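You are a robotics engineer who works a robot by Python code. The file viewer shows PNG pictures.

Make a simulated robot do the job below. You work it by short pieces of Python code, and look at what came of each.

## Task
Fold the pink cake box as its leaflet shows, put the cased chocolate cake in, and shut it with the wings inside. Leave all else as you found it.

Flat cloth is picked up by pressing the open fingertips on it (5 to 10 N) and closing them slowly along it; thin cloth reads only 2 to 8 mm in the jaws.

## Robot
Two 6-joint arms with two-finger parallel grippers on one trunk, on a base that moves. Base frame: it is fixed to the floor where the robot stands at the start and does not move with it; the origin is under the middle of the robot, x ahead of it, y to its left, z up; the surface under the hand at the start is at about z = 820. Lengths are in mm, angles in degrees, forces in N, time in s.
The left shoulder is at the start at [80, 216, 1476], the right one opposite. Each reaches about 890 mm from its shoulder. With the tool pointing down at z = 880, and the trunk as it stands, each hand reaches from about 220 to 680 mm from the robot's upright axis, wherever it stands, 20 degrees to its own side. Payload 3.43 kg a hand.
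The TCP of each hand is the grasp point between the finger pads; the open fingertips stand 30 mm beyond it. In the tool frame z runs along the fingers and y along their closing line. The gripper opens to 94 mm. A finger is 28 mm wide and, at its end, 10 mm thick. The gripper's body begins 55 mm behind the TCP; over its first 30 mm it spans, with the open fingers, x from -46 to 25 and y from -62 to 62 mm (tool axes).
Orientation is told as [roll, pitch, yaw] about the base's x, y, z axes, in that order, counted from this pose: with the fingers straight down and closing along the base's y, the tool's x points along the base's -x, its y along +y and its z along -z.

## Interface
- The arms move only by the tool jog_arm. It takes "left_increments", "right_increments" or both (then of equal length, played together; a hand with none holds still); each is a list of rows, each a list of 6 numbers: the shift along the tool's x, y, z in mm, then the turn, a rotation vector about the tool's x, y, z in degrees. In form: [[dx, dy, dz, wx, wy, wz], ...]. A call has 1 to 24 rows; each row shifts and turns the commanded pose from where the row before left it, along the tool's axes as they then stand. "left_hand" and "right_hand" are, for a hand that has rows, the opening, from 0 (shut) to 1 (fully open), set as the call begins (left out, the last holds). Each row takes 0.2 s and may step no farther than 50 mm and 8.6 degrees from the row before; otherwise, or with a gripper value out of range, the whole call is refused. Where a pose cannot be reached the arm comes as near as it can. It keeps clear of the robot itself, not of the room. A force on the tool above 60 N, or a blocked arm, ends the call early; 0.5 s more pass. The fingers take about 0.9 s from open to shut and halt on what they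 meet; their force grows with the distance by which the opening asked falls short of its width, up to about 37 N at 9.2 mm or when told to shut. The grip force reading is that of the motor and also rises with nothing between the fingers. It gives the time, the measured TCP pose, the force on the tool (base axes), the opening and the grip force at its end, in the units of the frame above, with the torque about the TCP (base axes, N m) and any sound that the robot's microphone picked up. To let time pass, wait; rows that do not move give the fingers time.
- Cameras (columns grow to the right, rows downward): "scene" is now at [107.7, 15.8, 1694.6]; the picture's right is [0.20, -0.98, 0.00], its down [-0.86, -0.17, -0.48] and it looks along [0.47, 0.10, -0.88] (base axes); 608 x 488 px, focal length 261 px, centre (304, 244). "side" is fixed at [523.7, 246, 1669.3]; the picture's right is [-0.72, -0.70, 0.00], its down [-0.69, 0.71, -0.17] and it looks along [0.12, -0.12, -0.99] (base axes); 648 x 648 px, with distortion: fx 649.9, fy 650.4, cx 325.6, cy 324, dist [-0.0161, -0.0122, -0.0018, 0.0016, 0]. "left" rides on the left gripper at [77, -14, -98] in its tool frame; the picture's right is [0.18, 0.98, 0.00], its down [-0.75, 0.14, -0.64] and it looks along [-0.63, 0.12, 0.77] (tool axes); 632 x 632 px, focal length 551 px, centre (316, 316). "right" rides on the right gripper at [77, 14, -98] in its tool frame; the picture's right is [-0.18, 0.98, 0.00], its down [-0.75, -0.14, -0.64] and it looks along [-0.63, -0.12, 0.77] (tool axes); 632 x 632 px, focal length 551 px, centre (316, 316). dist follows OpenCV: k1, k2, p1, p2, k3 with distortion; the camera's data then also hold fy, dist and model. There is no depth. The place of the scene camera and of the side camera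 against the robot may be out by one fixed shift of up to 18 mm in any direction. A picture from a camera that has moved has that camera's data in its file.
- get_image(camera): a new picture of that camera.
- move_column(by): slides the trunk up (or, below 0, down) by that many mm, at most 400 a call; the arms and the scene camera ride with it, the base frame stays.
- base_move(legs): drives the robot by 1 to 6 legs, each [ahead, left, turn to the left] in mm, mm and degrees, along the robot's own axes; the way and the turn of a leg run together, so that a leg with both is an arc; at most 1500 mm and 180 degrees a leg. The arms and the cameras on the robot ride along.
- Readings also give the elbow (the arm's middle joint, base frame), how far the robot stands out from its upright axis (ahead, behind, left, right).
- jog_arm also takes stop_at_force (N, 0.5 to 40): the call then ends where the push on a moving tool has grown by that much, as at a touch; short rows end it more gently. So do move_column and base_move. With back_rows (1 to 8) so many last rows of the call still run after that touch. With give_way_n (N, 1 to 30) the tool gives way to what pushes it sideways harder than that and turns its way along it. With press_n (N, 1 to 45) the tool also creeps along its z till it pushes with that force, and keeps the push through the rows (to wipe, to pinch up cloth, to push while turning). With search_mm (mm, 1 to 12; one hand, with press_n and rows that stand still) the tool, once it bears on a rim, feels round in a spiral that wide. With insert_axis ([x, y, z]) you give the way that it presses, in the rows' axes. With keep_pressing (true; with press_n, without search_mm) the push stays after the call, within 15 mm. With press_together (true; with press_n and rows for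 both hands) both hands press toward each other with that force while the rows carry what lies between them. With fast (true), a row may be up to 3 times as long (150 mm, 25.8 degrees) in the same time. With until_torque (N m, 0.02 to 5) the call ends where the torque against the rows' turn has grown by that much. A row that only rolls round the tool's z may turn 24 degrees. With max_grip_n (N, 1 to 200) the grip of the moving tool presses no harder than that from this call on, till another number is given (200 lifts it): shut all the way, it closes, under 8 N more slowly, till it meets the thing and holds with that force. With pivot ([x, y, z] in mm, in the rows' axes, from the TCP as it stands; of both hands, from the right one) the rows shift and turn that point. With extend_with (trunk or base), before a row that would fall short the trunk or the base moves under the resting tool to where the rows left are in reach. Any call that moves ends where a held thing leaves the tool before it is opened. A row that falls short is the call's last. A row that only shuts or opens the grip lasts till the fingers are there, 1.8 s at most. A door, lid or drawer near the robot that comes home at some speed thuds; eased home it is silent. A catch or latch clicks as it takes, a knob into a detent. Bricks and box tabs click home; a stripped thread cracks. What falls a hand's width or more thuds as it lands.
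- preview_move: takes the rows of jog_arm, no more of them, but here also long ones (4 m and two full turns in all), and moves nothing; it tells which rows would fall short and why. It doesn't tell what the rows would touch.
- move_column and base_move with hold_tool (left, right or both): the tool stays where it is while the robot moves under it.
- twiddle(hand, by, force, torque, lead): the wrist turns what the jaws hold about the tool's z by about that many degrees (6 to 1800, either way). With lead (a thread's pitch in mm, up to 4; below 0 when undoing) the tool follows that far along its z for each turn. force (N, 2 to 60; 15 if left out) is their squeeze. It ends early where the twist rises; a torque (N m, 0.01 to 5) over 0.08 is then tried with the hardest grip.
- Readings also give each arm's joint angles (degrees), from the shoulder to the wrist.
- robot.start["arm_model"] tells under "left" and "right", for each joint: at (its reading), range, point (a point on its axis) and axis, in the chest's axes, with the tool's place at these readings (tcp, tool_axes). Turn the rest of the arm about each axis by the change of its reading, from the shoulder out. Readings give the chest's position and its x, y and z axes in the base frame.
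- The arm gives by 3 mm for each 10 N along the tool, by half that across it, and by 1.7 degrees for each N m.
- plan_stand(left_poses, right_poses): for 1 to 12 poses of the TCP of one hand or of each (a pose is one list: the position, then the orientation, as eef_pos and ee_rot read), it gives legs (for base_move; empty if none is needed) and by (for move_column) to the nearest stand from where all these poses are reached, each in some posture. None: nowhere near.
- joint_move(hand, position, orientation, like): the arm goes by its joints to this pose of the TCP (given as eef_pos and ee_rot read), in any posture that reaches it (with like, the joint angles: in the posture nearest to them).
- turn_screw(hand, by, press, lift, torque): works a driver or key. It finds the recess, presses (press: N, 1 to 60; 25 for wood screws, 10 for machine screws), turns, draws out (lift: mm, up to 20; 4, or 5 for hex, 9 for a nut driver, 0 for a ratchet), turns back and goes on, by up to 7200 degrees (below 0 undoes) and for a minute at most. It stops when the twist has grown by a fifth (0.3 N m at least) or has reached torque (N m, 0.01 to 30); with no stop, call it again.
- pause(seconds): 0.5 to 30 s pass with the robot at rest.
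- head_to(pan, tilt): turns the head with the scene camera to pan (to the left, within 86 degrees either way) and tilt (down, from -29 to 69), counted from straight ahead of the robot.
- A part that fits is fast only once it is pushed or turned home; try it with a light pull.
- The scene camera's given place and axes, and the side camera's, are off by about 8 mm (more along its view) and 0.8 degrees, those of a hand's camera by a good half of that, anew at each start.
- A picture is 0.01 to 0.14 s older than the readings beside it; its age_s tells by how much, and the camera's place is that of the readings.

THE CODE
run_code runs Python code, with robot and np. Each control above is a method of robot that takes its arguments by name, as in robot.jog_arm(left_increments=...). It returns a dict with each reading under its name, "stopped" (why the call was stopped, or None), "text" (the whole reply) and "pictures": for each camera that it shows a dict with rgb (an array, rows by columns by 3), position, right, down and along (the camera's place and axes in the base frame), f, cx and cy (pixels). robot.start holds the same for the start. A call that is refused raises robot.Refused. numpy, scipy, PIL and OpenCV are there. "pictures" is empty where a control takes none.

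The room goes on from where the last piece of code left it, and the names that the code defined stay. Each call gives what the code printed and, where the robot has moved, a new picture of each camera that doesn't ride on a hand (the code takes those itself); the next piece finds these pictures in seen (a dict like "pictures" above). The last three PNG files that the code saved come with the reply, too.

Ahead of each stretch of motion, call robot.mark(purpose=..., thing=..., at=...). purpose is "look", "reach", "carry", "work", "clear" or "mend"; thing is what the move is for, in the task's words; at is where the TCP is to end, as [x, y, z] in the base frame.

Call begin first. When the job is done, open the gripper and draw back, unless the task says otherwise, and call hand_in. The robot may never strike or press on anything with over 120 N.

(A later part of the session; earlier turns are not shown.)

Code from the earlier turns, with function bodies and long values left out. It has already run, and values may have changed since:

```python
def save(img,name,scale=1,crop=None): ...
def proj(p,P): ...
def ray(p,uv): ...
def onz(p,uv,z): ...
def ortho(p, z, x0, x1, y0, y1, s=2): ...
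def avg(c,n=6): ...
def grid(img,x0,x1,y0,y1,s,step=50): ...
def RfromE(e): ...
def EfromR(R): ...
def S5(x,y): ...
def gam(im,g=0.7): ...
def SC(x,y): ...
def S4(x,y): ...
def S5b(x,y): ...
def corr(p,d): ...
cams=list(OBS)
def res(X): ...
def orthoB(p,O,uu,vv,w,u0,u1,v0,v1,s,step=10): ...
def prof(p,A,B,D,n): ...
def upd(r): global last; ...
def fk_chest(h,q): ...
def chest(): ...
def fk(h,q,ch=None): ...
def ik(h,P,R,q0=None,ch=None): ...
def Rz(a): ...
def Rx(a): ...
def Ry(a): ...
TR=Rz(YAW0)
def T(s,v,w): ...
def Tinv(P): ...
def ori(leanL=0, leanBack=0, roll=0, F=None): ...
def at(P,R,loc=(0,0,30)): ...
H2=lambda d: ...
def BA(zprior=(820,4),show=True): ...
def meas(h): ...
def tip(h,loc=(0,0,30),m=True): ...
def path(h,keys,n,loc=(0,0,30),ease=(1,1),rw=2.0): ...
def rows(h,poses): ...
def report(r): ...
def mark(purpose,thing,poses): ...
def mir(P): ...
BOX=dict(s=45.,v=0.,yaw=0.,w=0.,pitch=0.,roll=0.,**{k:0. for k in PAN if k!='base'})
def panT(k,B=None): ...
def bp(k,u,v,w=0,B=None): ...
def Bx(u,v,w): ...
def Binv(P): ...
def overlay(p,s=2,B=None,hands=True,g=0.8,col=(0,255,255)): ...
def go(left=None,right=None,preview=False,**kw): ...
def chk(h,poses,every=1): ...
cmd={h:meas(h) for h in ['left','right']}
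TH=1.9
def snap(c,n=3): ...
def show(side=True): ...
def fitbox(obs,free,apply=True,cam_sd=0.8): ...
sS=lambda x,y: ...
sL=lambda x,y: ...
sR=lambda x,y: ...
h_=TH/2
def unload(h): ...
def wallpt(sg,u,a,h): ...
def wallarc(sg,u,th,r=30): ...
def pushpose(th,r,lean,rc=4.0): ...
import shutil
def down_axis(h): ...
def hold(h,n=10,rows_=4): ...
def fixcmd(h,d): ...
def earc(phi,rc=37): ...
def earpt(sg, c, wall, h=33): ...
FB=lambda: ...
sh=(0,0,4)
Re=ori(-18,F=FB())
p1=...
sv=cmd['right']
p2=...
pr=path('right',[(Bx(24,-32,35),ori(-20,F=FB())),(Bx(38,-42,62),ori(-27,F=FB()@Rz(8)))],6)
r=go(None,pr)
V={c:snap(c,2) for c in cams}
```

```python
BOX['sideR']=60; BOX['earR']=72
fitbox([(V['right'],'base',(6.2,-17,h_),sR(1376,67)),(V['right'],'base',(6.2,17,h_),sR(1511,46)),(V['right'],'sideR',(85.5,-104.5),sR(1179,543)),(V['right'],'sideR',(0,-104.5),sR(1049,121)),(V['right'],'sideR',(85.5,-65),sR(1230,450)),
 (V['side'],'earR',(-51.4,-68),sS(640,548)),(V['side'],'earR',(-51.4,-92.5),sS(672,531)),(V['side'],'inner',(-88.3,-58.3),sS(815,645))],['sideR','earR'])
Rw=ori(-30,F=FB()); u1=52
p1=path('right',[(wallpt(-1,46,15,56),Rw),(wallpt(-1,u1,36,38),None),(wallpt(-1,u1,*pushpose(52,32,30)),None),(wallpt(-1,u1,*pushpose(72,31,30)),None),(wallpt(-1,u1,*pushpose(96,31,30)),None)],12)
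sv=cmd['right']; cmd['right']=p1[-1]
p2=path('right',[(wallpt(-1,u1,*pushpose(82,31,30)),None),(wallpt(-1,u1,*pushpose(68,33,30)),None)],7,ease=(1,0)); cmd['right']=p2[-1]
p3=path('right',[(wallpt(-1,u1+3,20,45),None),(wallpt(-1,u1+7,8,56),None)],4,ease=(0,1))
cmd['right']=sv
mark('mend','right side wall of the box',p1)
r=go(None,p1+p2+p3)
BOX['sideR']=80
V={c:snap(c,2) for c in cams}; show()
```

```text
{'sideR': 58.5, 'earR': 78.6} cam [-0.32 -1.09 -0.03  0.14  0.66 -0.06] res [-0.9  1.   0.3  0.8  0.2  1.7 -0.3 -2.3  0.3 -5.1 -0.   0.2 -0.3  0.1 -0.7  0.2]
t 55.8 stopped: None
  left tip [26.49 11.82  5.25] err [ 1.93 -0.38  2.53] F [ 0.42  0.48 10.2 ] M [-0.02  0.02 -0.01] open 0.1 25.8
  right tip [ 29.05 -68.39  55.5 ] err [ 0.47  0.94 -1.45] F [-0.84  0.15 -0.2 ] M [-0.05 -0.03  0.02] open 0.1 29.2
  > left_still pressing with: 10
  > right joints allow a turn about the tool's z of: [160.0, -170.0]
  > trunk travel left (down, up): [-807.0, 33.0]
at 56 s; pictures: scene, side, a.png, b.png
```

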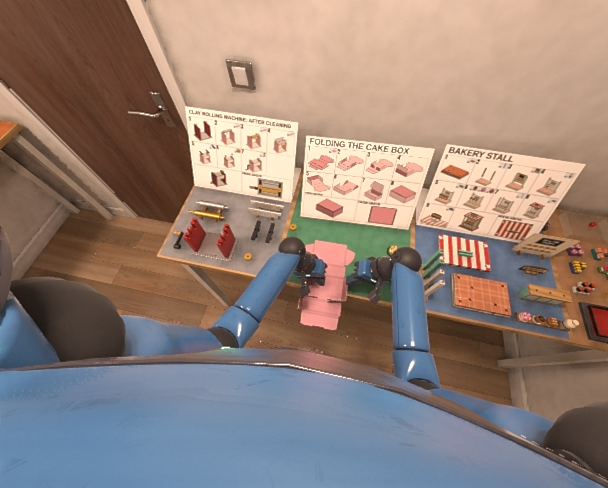

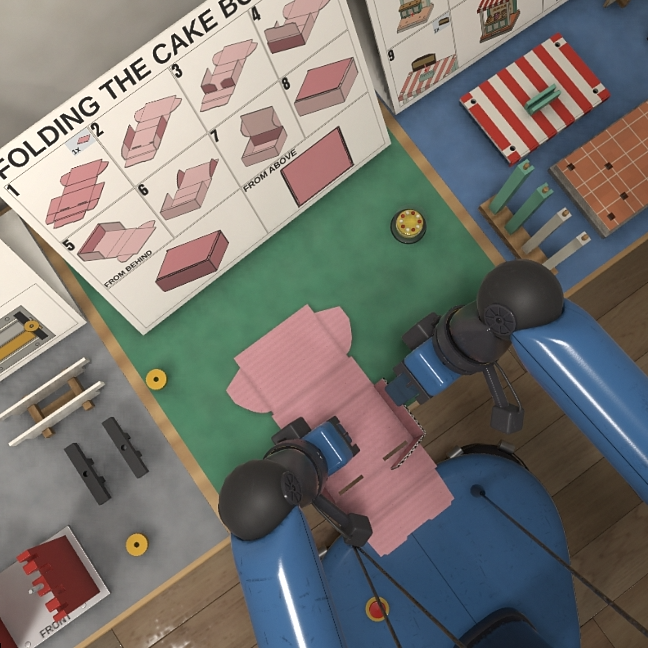

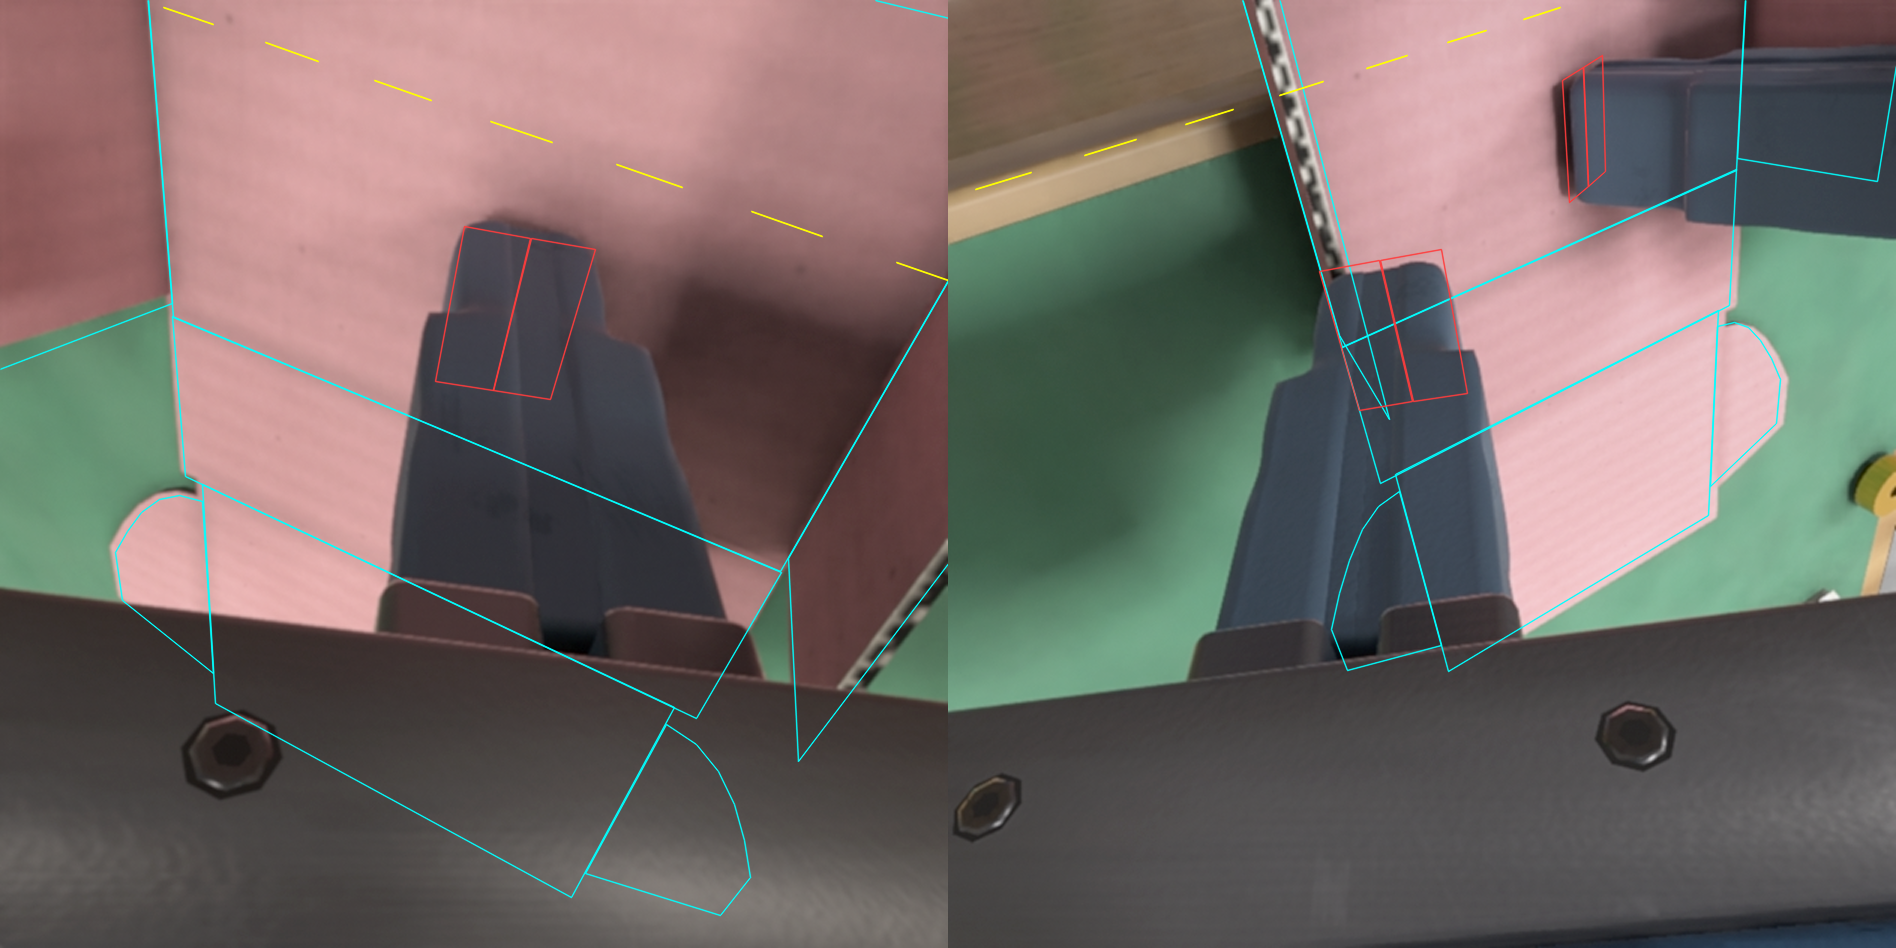

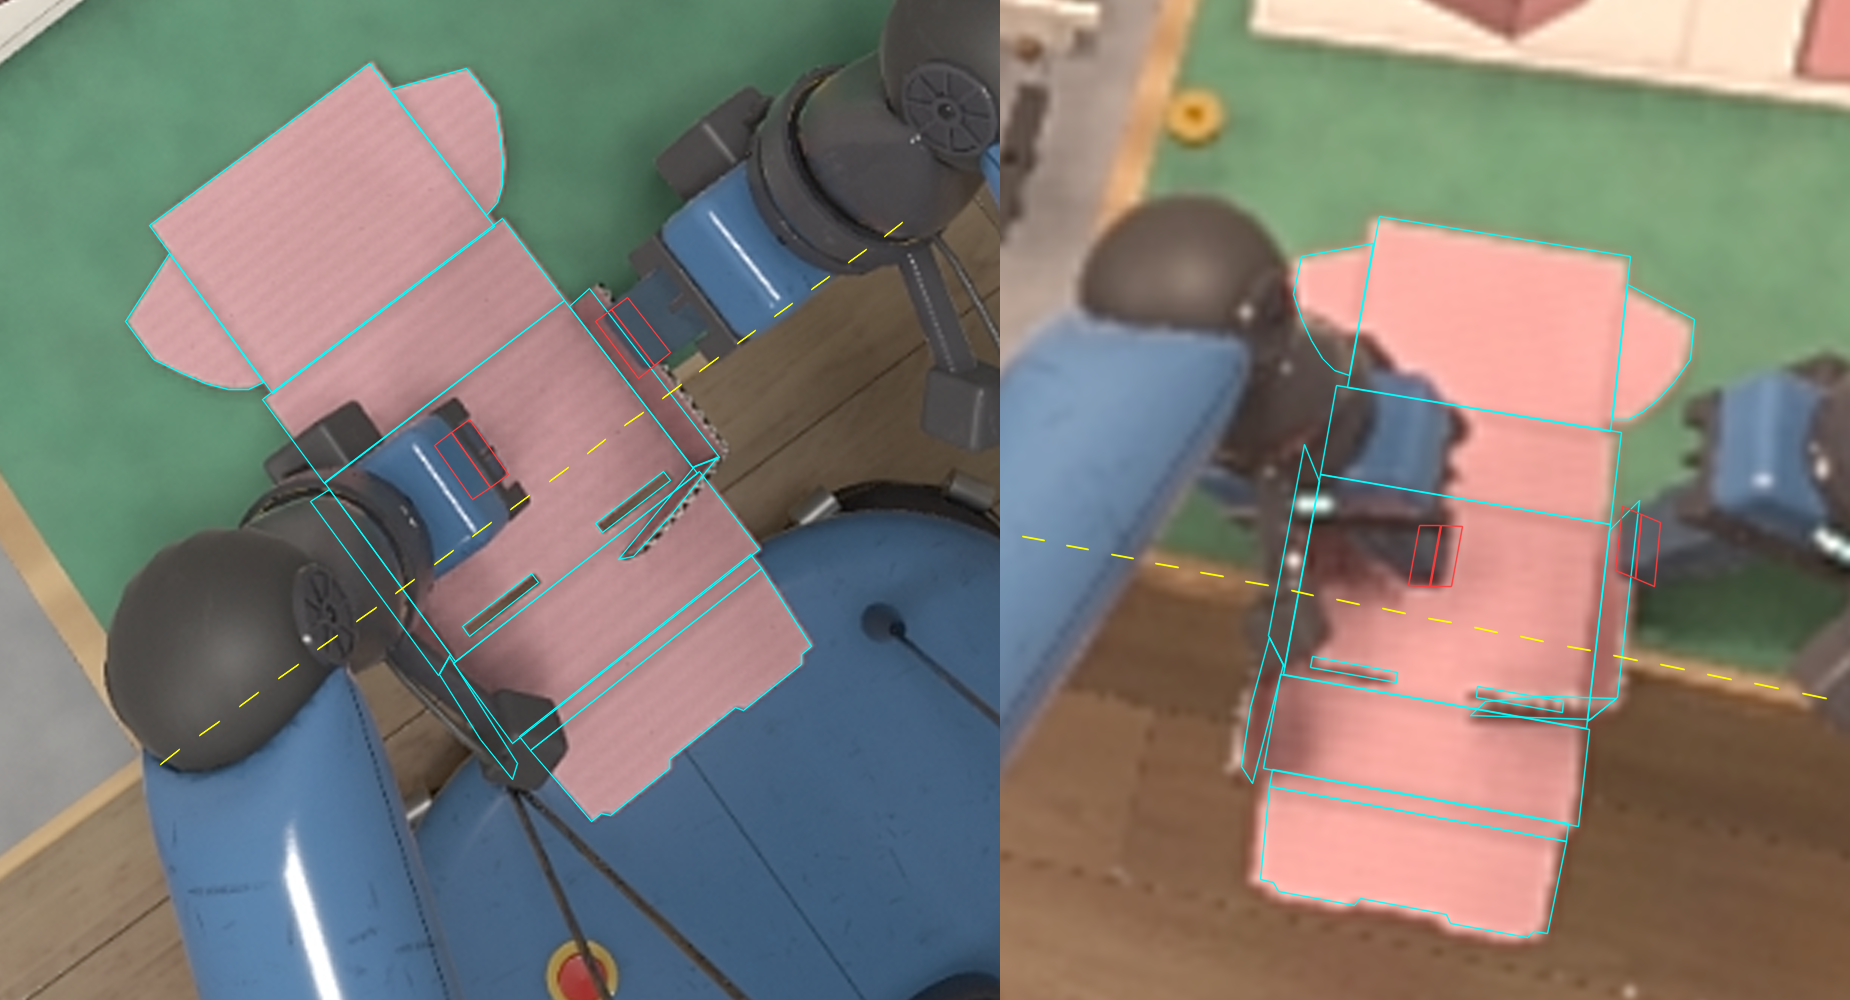

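```python
BOX['sideR']=75.5; BOX['earR']=79
cmd['left']=(cmd['left'][0]+TR@np.array([1.0,0,0]),cmd['left'][1])
Rh=ori(-28,F=FB()@Rz(18)); Re=ori(18,F=FB())
pl=path('left',[(Bx(50,22,38),ori(24,F=FB())),(Bx(25,58,58),ori(22,F=FB())),(earpt(1,(-20,-24),80,72),Re),(earpt(1,(-40,-25),80,44),Re)],13,sh if False else (0,0,30)) 
ks=[(Bx(50,22,38),ori(24,F=FB())),(Bx(25,58,57),ori(22,F=FB())),(Bx(-15,90,50),Re),(Bx(-40,90,19),Re)]
pl=path('left',ks,12)
pr=[cmd['right']]*2+path('right',[(Bx(64,-42,48),ori(-29,F=FB()@Rz(9))),(Bx(68,-18,9),Rh)],10)
go(pl,pr,preview=True)
mark('reach','left ear of the box',pl)
r=go(pl,pr)
robot.mark(purpose='work',thing='box base (hold it down)',at=[float(x) for x in cmd['right'][0]])
r=hold('right',14,5)
V={c:snap(c,2) for c in cams}; show()
```

```text
left_increments 12 max 19.4 1.4
right_increments 12 max 10.6 2.7
every row is in reach
t 58.6 stopped: None
  left tip [-75.88  89.9   16.77] err [-1.23 -0.43 -2.23] F [-0.06 -1.33  0.1 ] M [ 0.01 -0.02 -0.02] open 0.1 25.1
  right tip [ 37.07 -15.13   7.01] err [ 0.92 -0.31 -1.99] F [0.07 0.72 0.9 ] M [ 0.02 -0.03  0.02] open 0.1 29.2
  > left joints allow a turn about the tool's z of: [180.0, -160.0]
  > right joints allow a turn about the tool's z of: [180.0, -160.0]
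  > trunk travel left (down, up): [-807.0, 33.0]
t 59.8 stopped: None
  left tip [-77.3   90.27  18.91] err [-2.66 -0.05 -0.09] F [0.11 0.53 0.3 ] M [-0.05  0.    0.02] open 0.1 25.2
  right tip [ 36.91 -15.05   5.56] err [0. 0. 0.] F [-2.35 -1.04 12.1 ] M [0.06 0.03 0.  ] open 0.1 28.9
  > left_mean force: [-0.03, -0.07, 0.0]
  > right_mean force: [-0.95, -0.27, 10.94]
  > right_still pressing with: 14
  > right joints allow a turn about the tool's z of: [180.0, -160.0]
  > trunk travel left (down, up): [-807.0, 33.0]
at 60 s; pictures: scene, side, a.png, b.png
```

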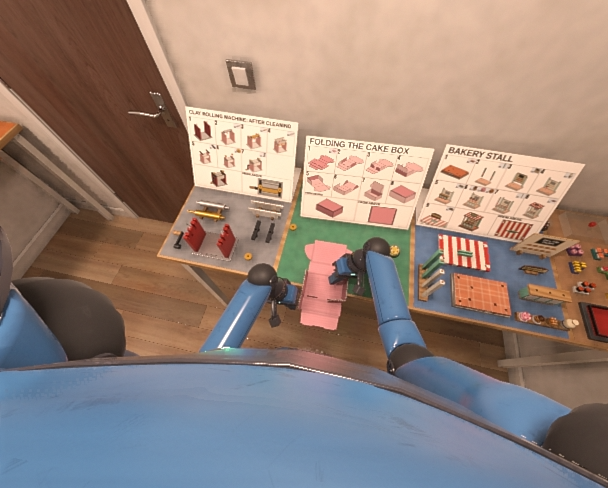

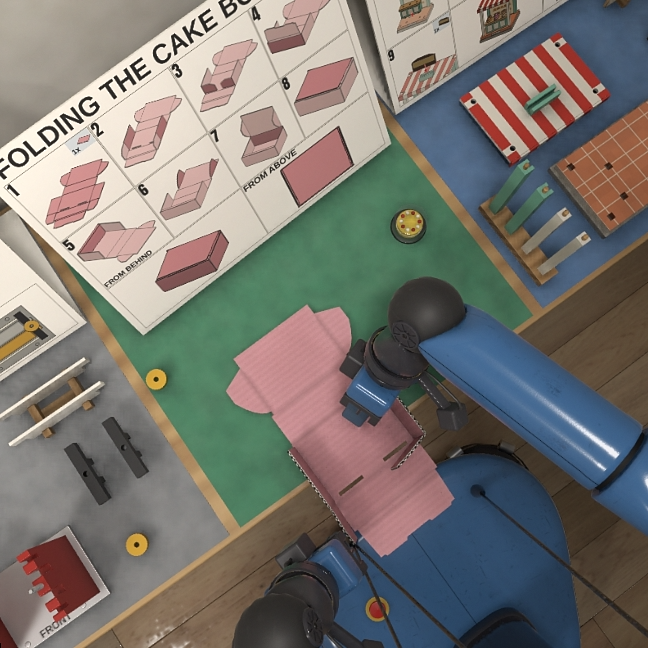

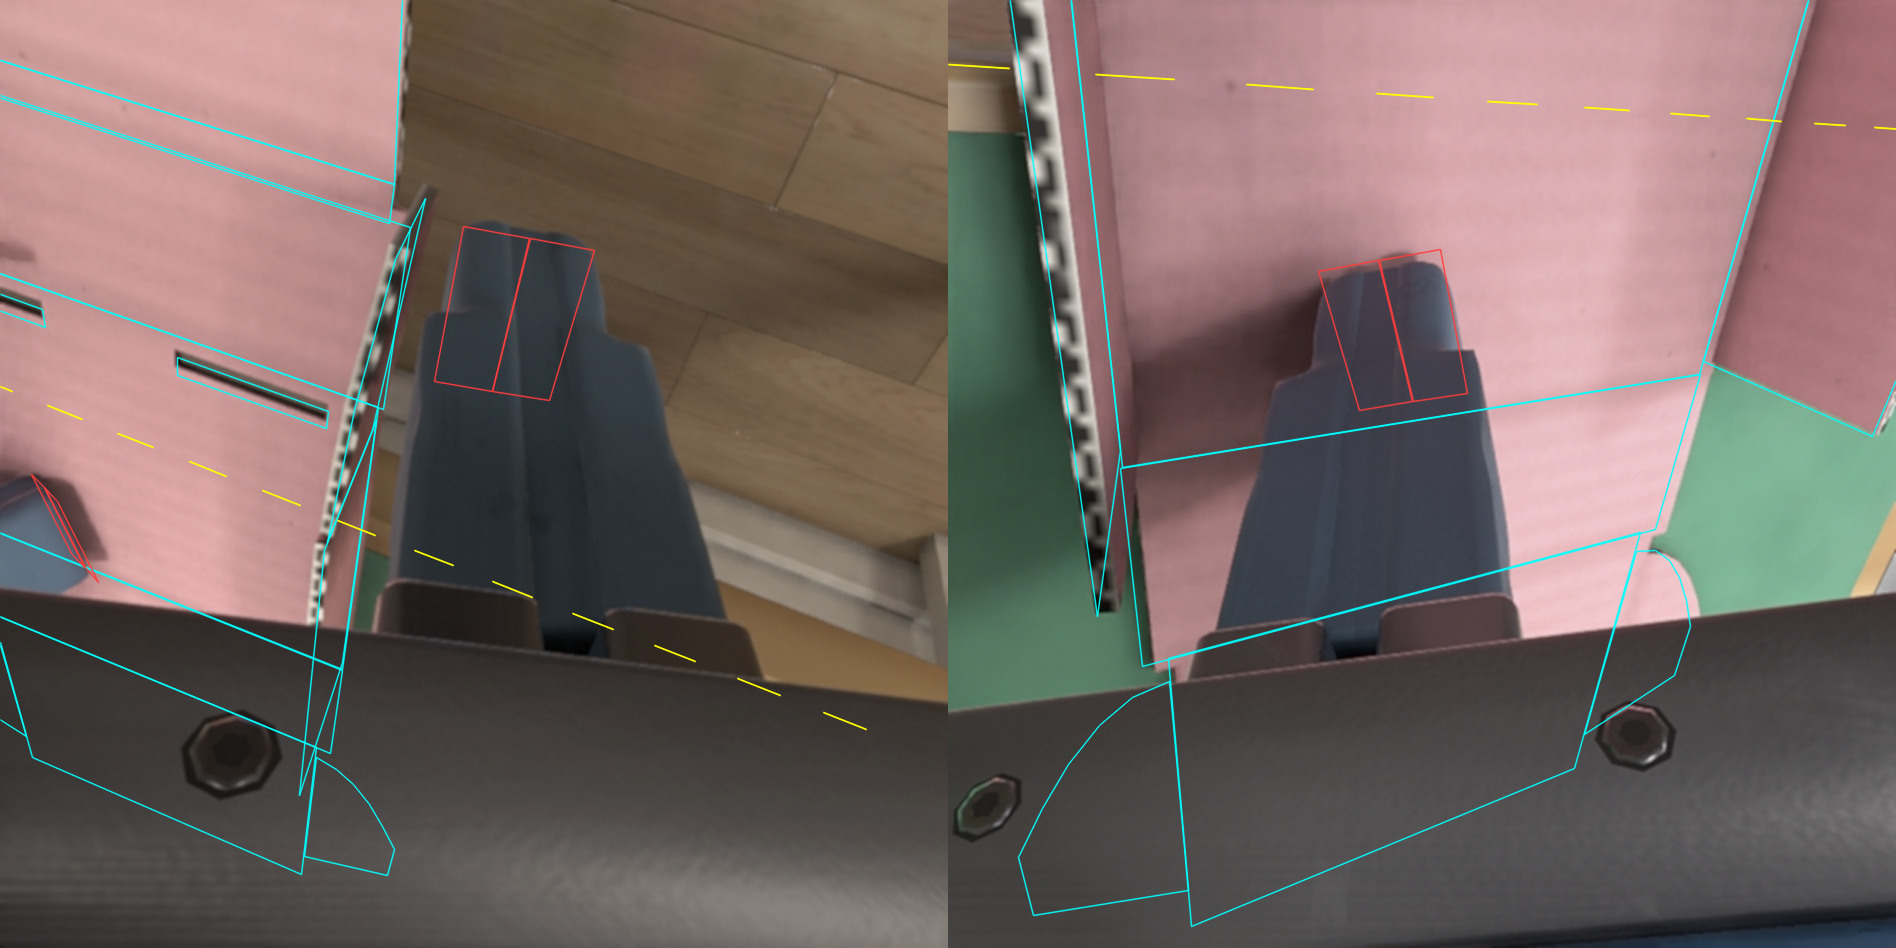

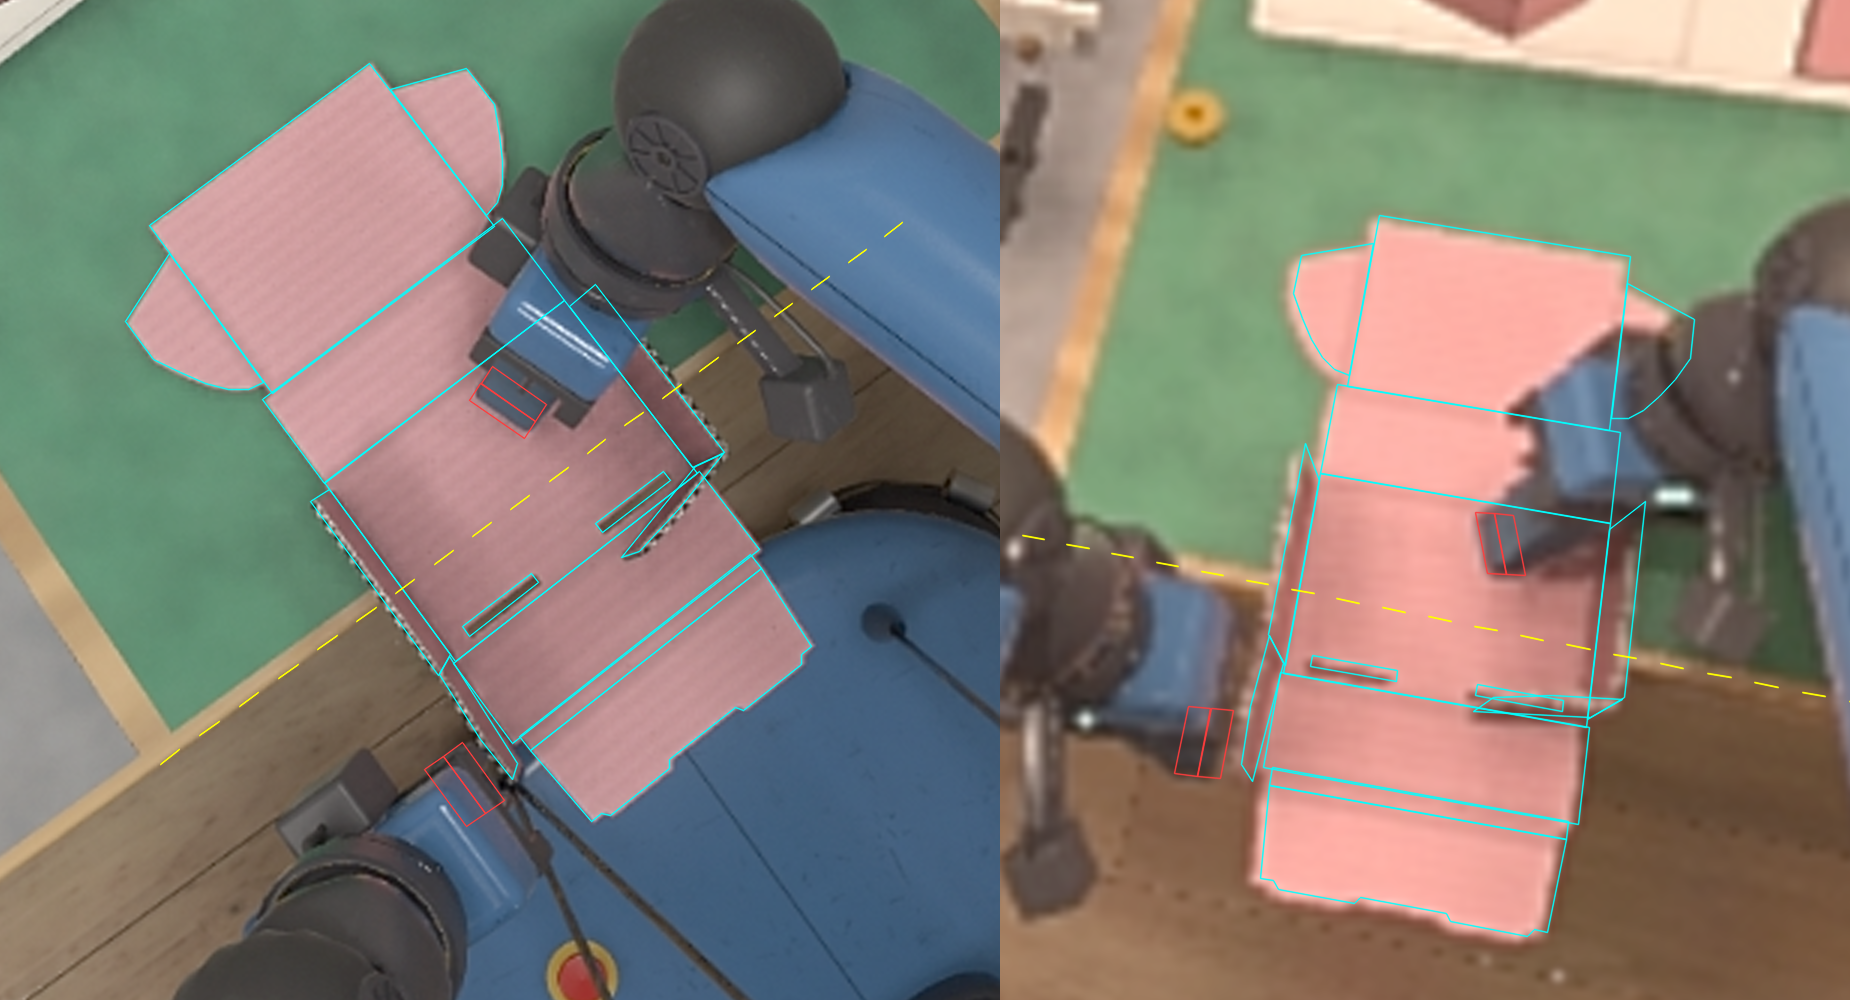

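```python
fixcmd('left',(-1.8,-0.2,-1.0)); fixcmd('right',(0.7,-0.2,0))
def earc2(phi,r=33):
    f=np.radians(phi); d=np.array([-np.cos(f),np.sin(f)]); m=np.array([-np.sin(f),-np.cos(f)])
    return r*d-np.array([15.5,-15])+m
ks=[(earpt(1,earc(20,40),82,41),None),(earpt(1,earc(45,37),84,41),None),(earpt(1,earc(70,35),82,41),None),(earpt(1,earc2(98,28),80,41),None),(earpt(1,earc2(118,29),79,38),None),(earpt(1,earc2(136,30),78,35),None),(earpt(1,earc2(154,31),77,32),None)]
pl=path('left',ks,16,sh)
print([Binv(p+r_@np.array([0,0,30])).round() for p,r_ in pl[-8:]])
mark('work','left ear of the box',pl)
r=go(pl+[pl[-1]]*8)
BOX['earL']=148; BOX['sideL']=76
V={c:snap(c,1) for c in ['left','right']}; show(False); shutil.copy('a.png','c.png')
ks=[(earpt(1,earc2(135,30),77,32),None),(earpt(1,earc2(110,29),77,32),None),(earpt(1,(-25,42),77,33),None),(earpt(1,(-65,50),77,45),ori(14,6,-12,F=FB()))]
pl=path('left',ks,10,sh)
mark('clear','left ear of the box',pl)
r=go(pl)
BOX['earL']=80
V={c:snap(c,2) for c in cams}; show()
```

```text
[array([-26.,  30.,  17.]), array([-20.,  23.,  17.]), array([-13.,  20.,  17.]), array([-5., 21., 15.]), array([ 3., 24., 12.]), array([ 8., 28., 10.]), array([11., 32.,  9.]), array([12., 33.,  8.])]
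t 64.7 stopped: None
  left tip [-20.84  33.89  13.  ] err [ 0.42 -1.2   4.78] F [-3.78 -3.23 13.1 ] M [ 0.15 -0.05  0.04] open 0.1 25.3
  right tip [ 37.73 -14.3    4.42] err [0.89 0.72 2.19] F [ 0.19  0.64 13.8 ] M [ 0.07  0.05 -0.06] open 0.1 28.5
  > left_mean force: [-4.46, -2.09, 12.78]
  > right_mean force: [0.06, 0.72, 13.14]
  > right_still pressing with: 14
  > left joints allow a turn about the tool's z of: [190.0, -150.0]
  > trunk travel left (down, up): [-807.0, 33.0]
t 67.8 stopped: None
  left tip [-93.92  17.95  20.02] err [ 1.09  1.07 -0.84] F [-0.76 -0.85 -0.2 ] M [0.   0.03 0.  ] open 0.1 25.4
  right tip [ 36.86 -14.45   4.68] err [0.01 0.56 2.44] F [-2.49 -0.86 14.5 ] M [0.07 0.13 0.03] open 0.1 29.0
  > right_still pressing with: 14
  > left joints allow a turn about the tool's z of: [190.0, -140.0]
  > trunk travel left (down, up): [-807.0, 33.0]
at 68 s; pictures: scene, side, c.png, a.png, b.png
```

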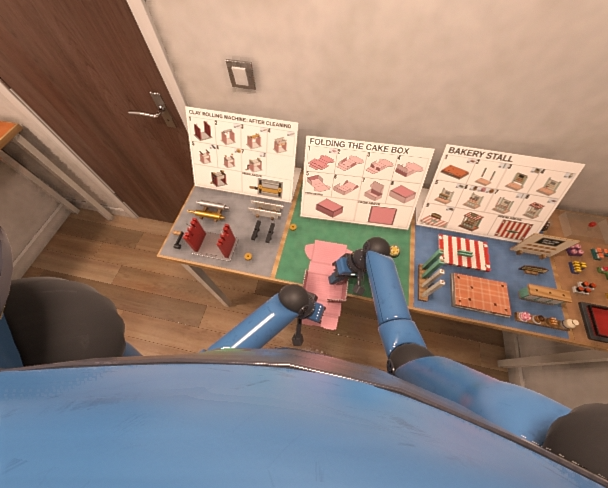

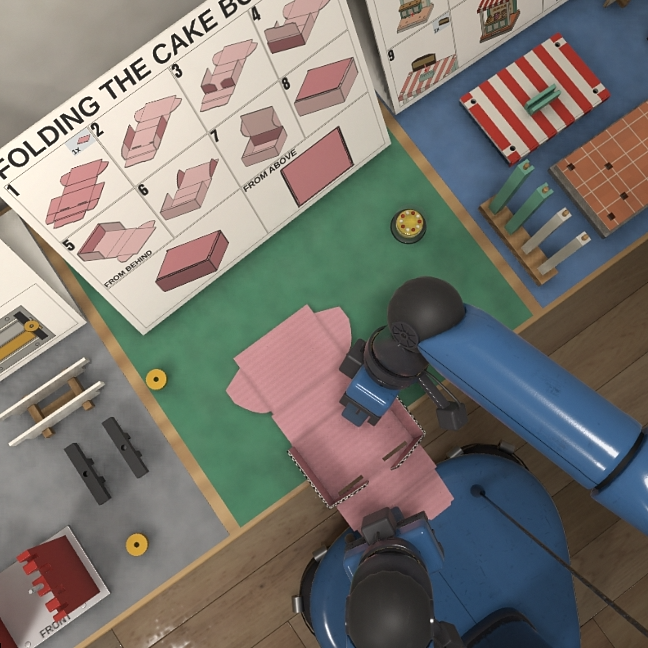

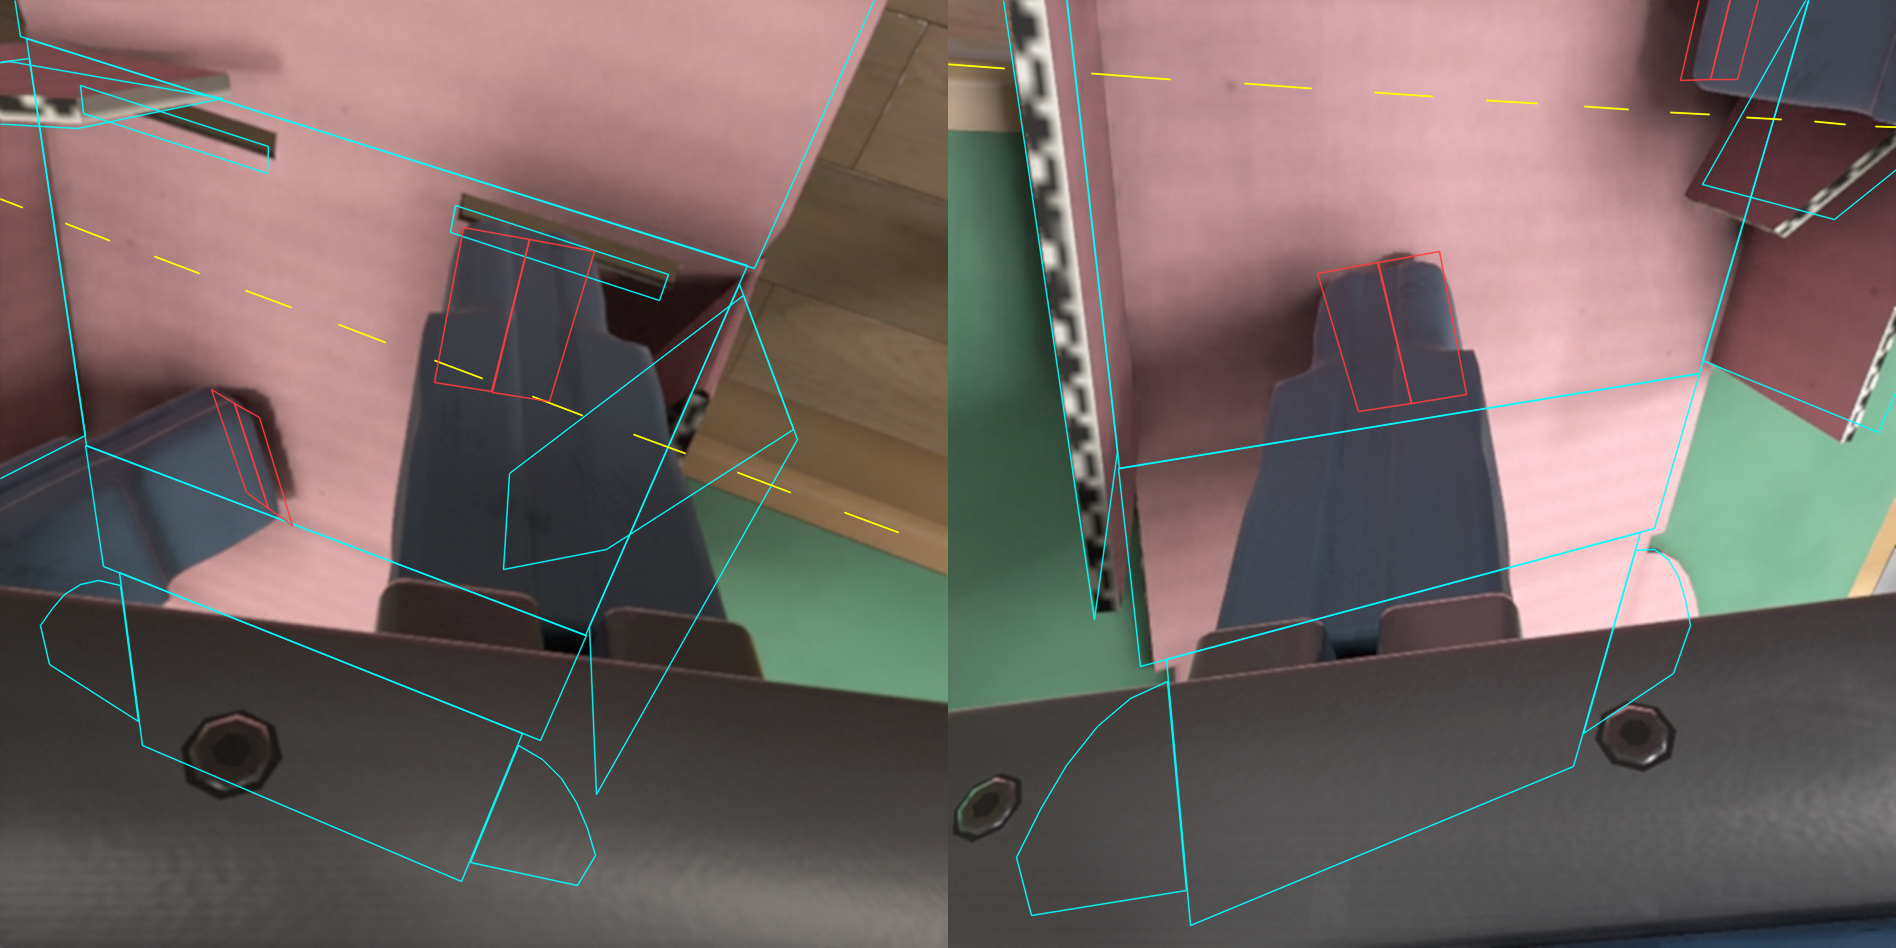

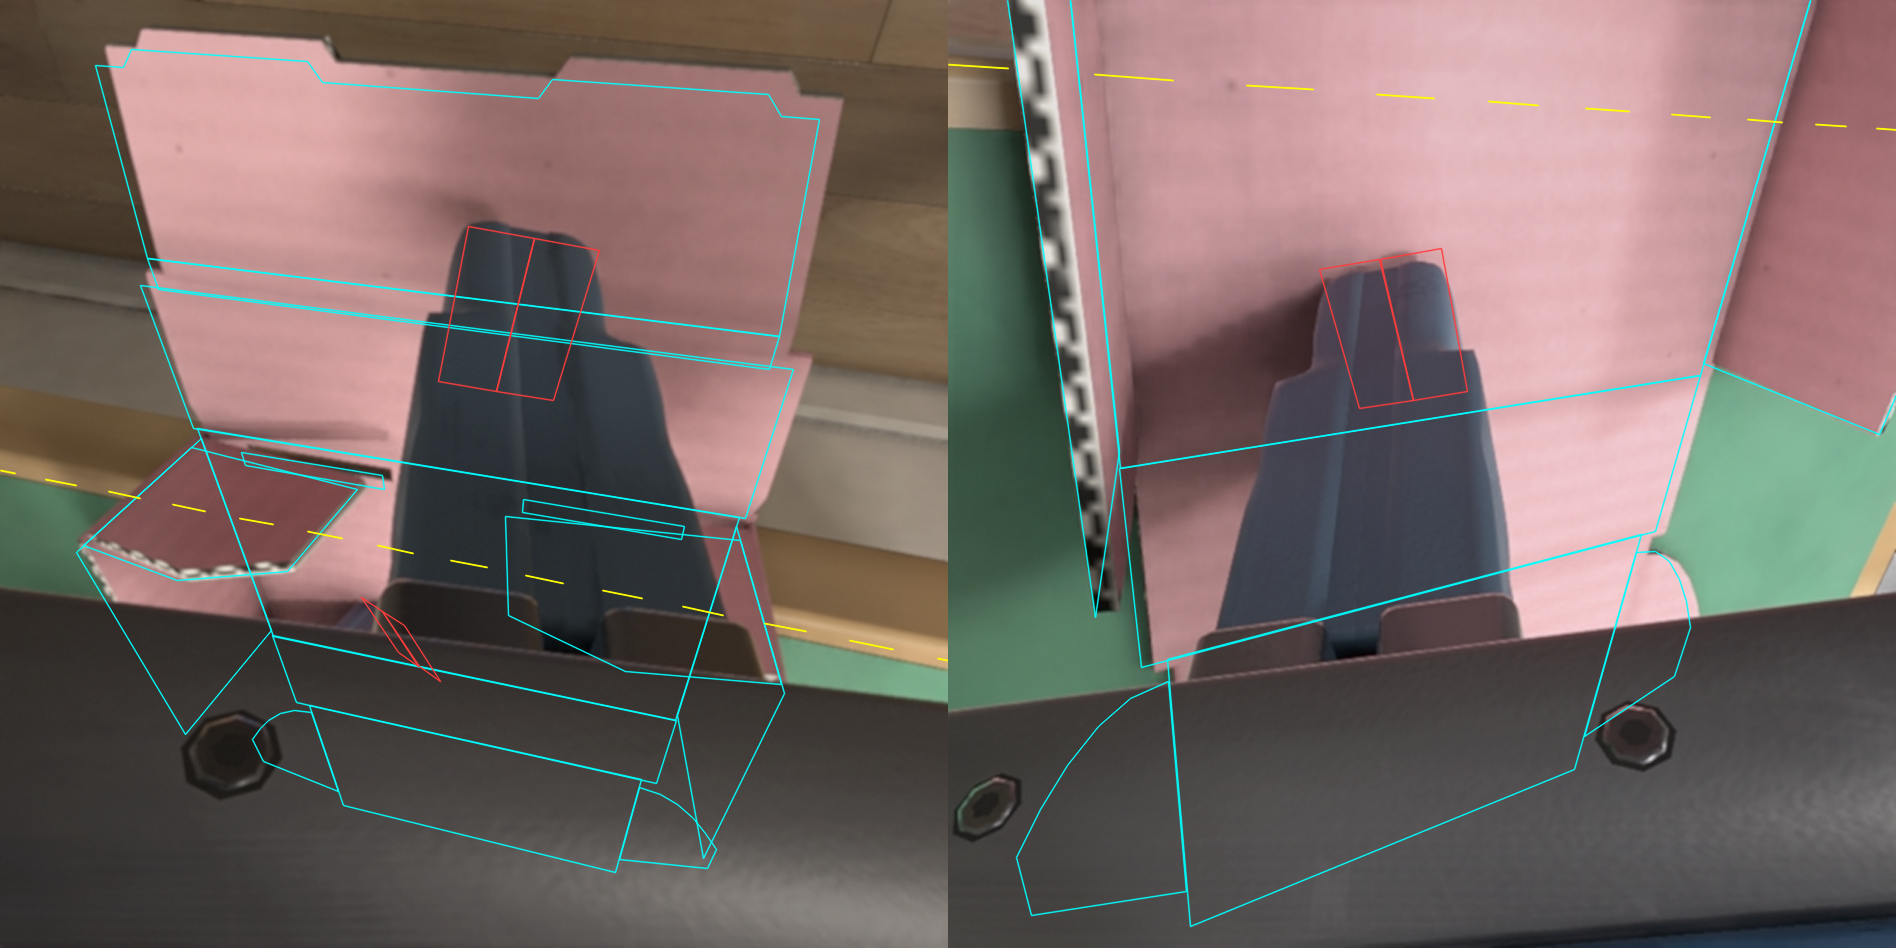

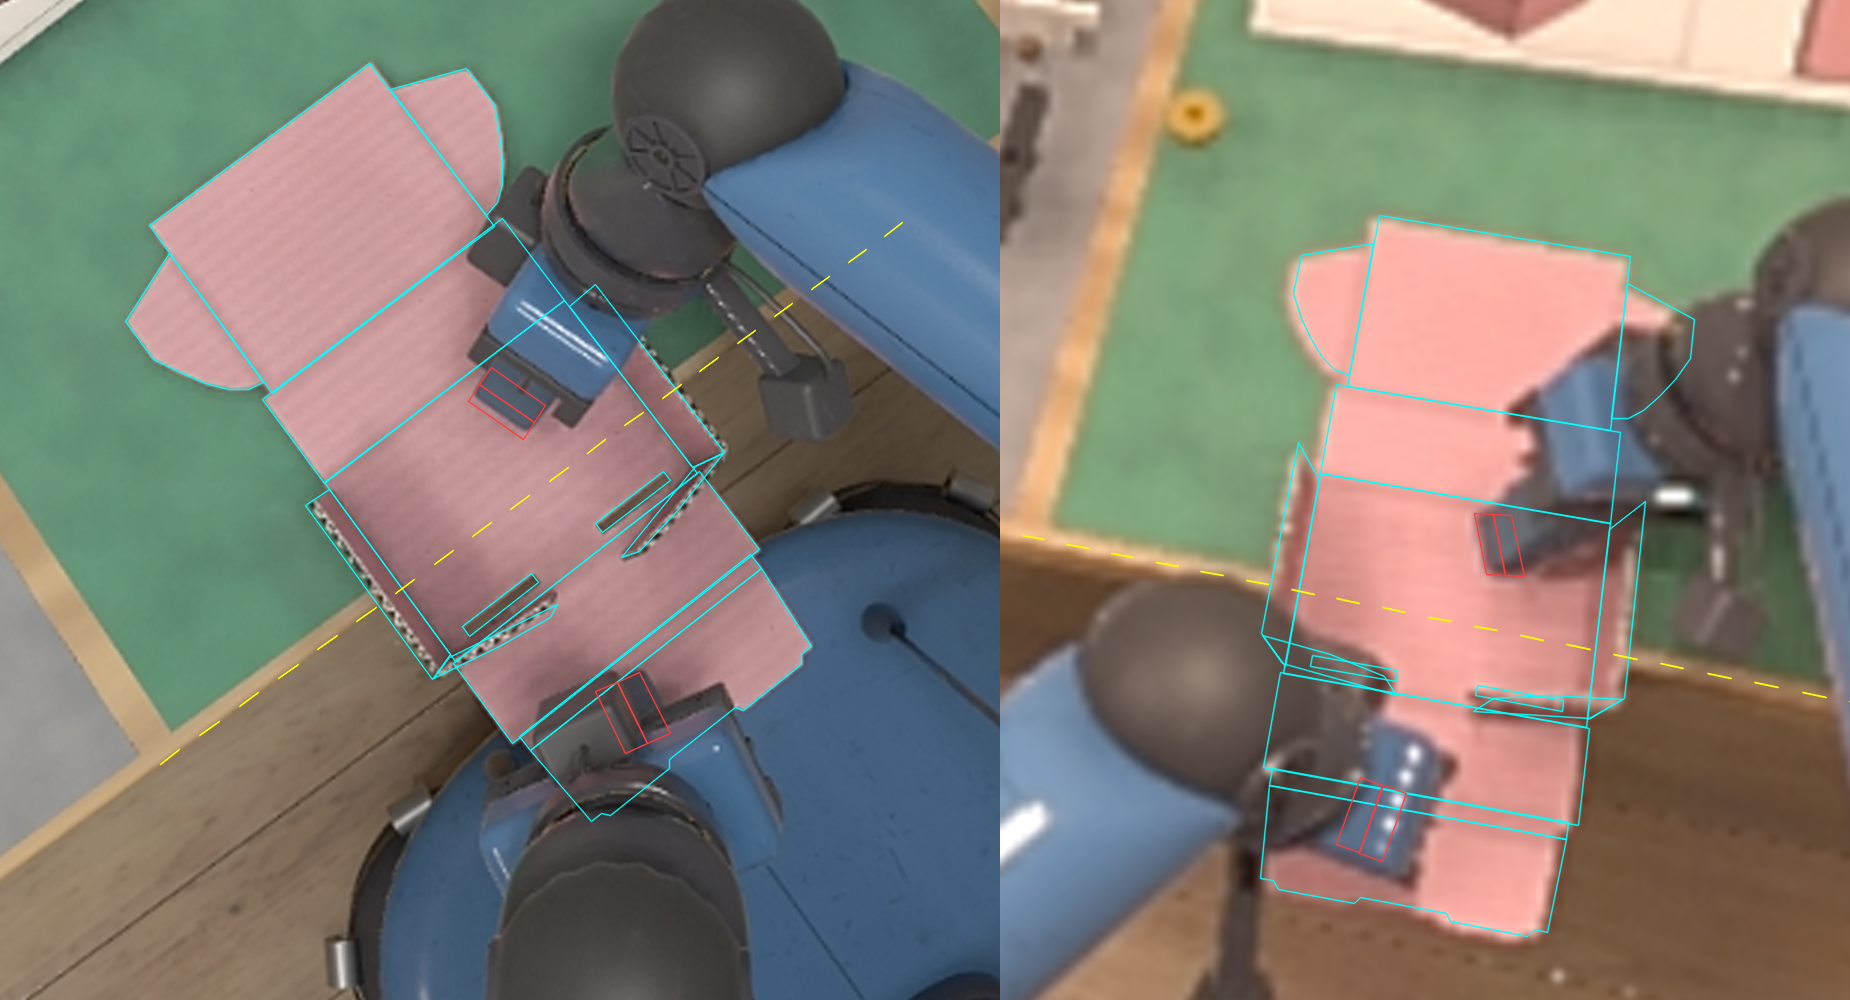

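```python
from scipy.spatial import cKDTree
BOX['sideL']=80; BOX['earL']=82
def boxpts(x0,x1,y0,y1,z0,z1,d=5):
    g=[np.linspace(a,b,max(2,int(abs(b-a)/d)+1)) for a,b in ((x0,x1),(y0,y1),(z0,z1))]
    P=np.stack(np.meshgrid(*g,indexing='ij'),-1); m=np.ones(P.shape[:3],bool); m[1:-1,1:-1,1:-1]=False; return P[m]
def handpts(h,op=0,fingers=True):
    g=op/2; cy=-14 if h=='left' else 14
    L=[boxpts(-25,25,-40,40,-135,-55),boxpts(-46,-25,-22,22,-112,-60),boxpts(62,104,cy-18,cy+18,-125,-84)]
    for sg in (1,-1):
        L.append(boxpts(-15,15,sg*g,sg*(g+16),-55,-38,4))
        if fingers: L+=[boxpts(-14,14,sg*g,sg*(g+10),6,30,3),boxpts(-15.5,15.5,sg*g,sg*(g+15),-38,6,3)]
    a=np.linspace(0,2*np.pi,40)
    L+=[np.c_[45*np.cos(a),45*np.sin(a),np.full(40,z)] for z in range(-255,-134,8)]
    return np.vstack(L)
def gapH(pl,pr,ol=0,or_=0,fingers=True):
    a=handpts('left',ol,fingers)@pl[1].T+pl[0]; b=handpts('right',or_,fingers)@pr[1].T+pr[0]
    return round(float(cKDTree(a).query(b)[0].min()),1)
OP=20; cF=(0,OP/2+9,29); vF=2
def fp(u,h): return Bx(u,vF,h+TH/2)
def farc(th,r): return fp(-3.25-r*np.cos(np.radians(th)),r*np.sin(np.radians(th)))
Rf=lambda b:ori(0,b,-90,F=FB())
sv=cmd['left']
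pA=path('left',[(fp(-92,22),ori(6,25,-58,F=FB())),(fp(-106,6),Rf(38)),(fp(-85,-17),Rf(40))],15,cF); cmd['left']=pA[-1]
pB=path('left',[(fp(-79,0),None),(farc(20,73),Rf(37)),(farc(42,72),Rf(28)),(farc(63,70),Rf(17)),(farc(80,69),Rf(9)),(fp(-1,68),Rf(4))],15,cF); cmd['left']=pB[-1]
pC=path('left',[(fp(11,65),Rf(1)),(fp(21,57),Rf(0)),(fp(24.5,46),None),(fp(24.5,28),None),(fp(24,9),None)],15,cF)
cmd['left']=sv
go(pA,preview=True); chk('left',pA+pB+pC,5)
print([gapH(p,cmd['right'],OP) for p in (pB+pC)[::3]])
```

```text
left_increments 15 max 12.3 8.6
left hand would fall short: row 7, 8, 9, 10, 11, 12 (row 7: the arm would meet the robot's body; short by 8.0 mm and 9.0 degrees; no clear posture reaches the last pose from here; it does with the base -100.0 mm ahead and 0.0 to the left; it does with the tool turned by [5.0, 30.0, 0.0] degrees about the base axes; with extend_with the robot looks for a place from which the rows are in reach)
left 0 [-98.  14.  21.] [-39. -18.   0. 106.   6. -74.  26.] 0.0
left 5 [-131.  -10.   19.] [-64. -20.   0. 105. -16. -72.  23.] 0.0
left 10 [-152.   -2.    0.] [-84. -18.   0.  95. -36. -77.  11.] 0.0
left 15 [-130.    1.  -26.] [-83. -16.   0.  86. -42. -71.   9.] 0.0
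left 20 [-117.    1.   20.] [-75. -19.   0.  99. -35. -75.  -6.] 0.0
left 25 [-80.   2.  60.] [-52. -13.   0. 108. -12. -87. -37.] 0.0
left 30 [-50.   3.  67.] [-41.  -5.   0. 103.  -2. -96. -48.] 0.0
left 35 [-29.   3.  55.] [-37.  -1.   0.  97.   0. -96. -51.] 0.0
left 40 [-27.   4.  25.] [-37.  -0.   0.  91.   0. -91. -52.] 0.0
left 44 [-27.   4.   9.] [-37.   0.   0.  88.   0. -88. -51.] 0.0
[123.9, 107.4, 84.8, 59.5, 43.1, 38.7, 31.5, 23.3, 15.7, 7.9]
at 68 s; pictures: scene, side
```

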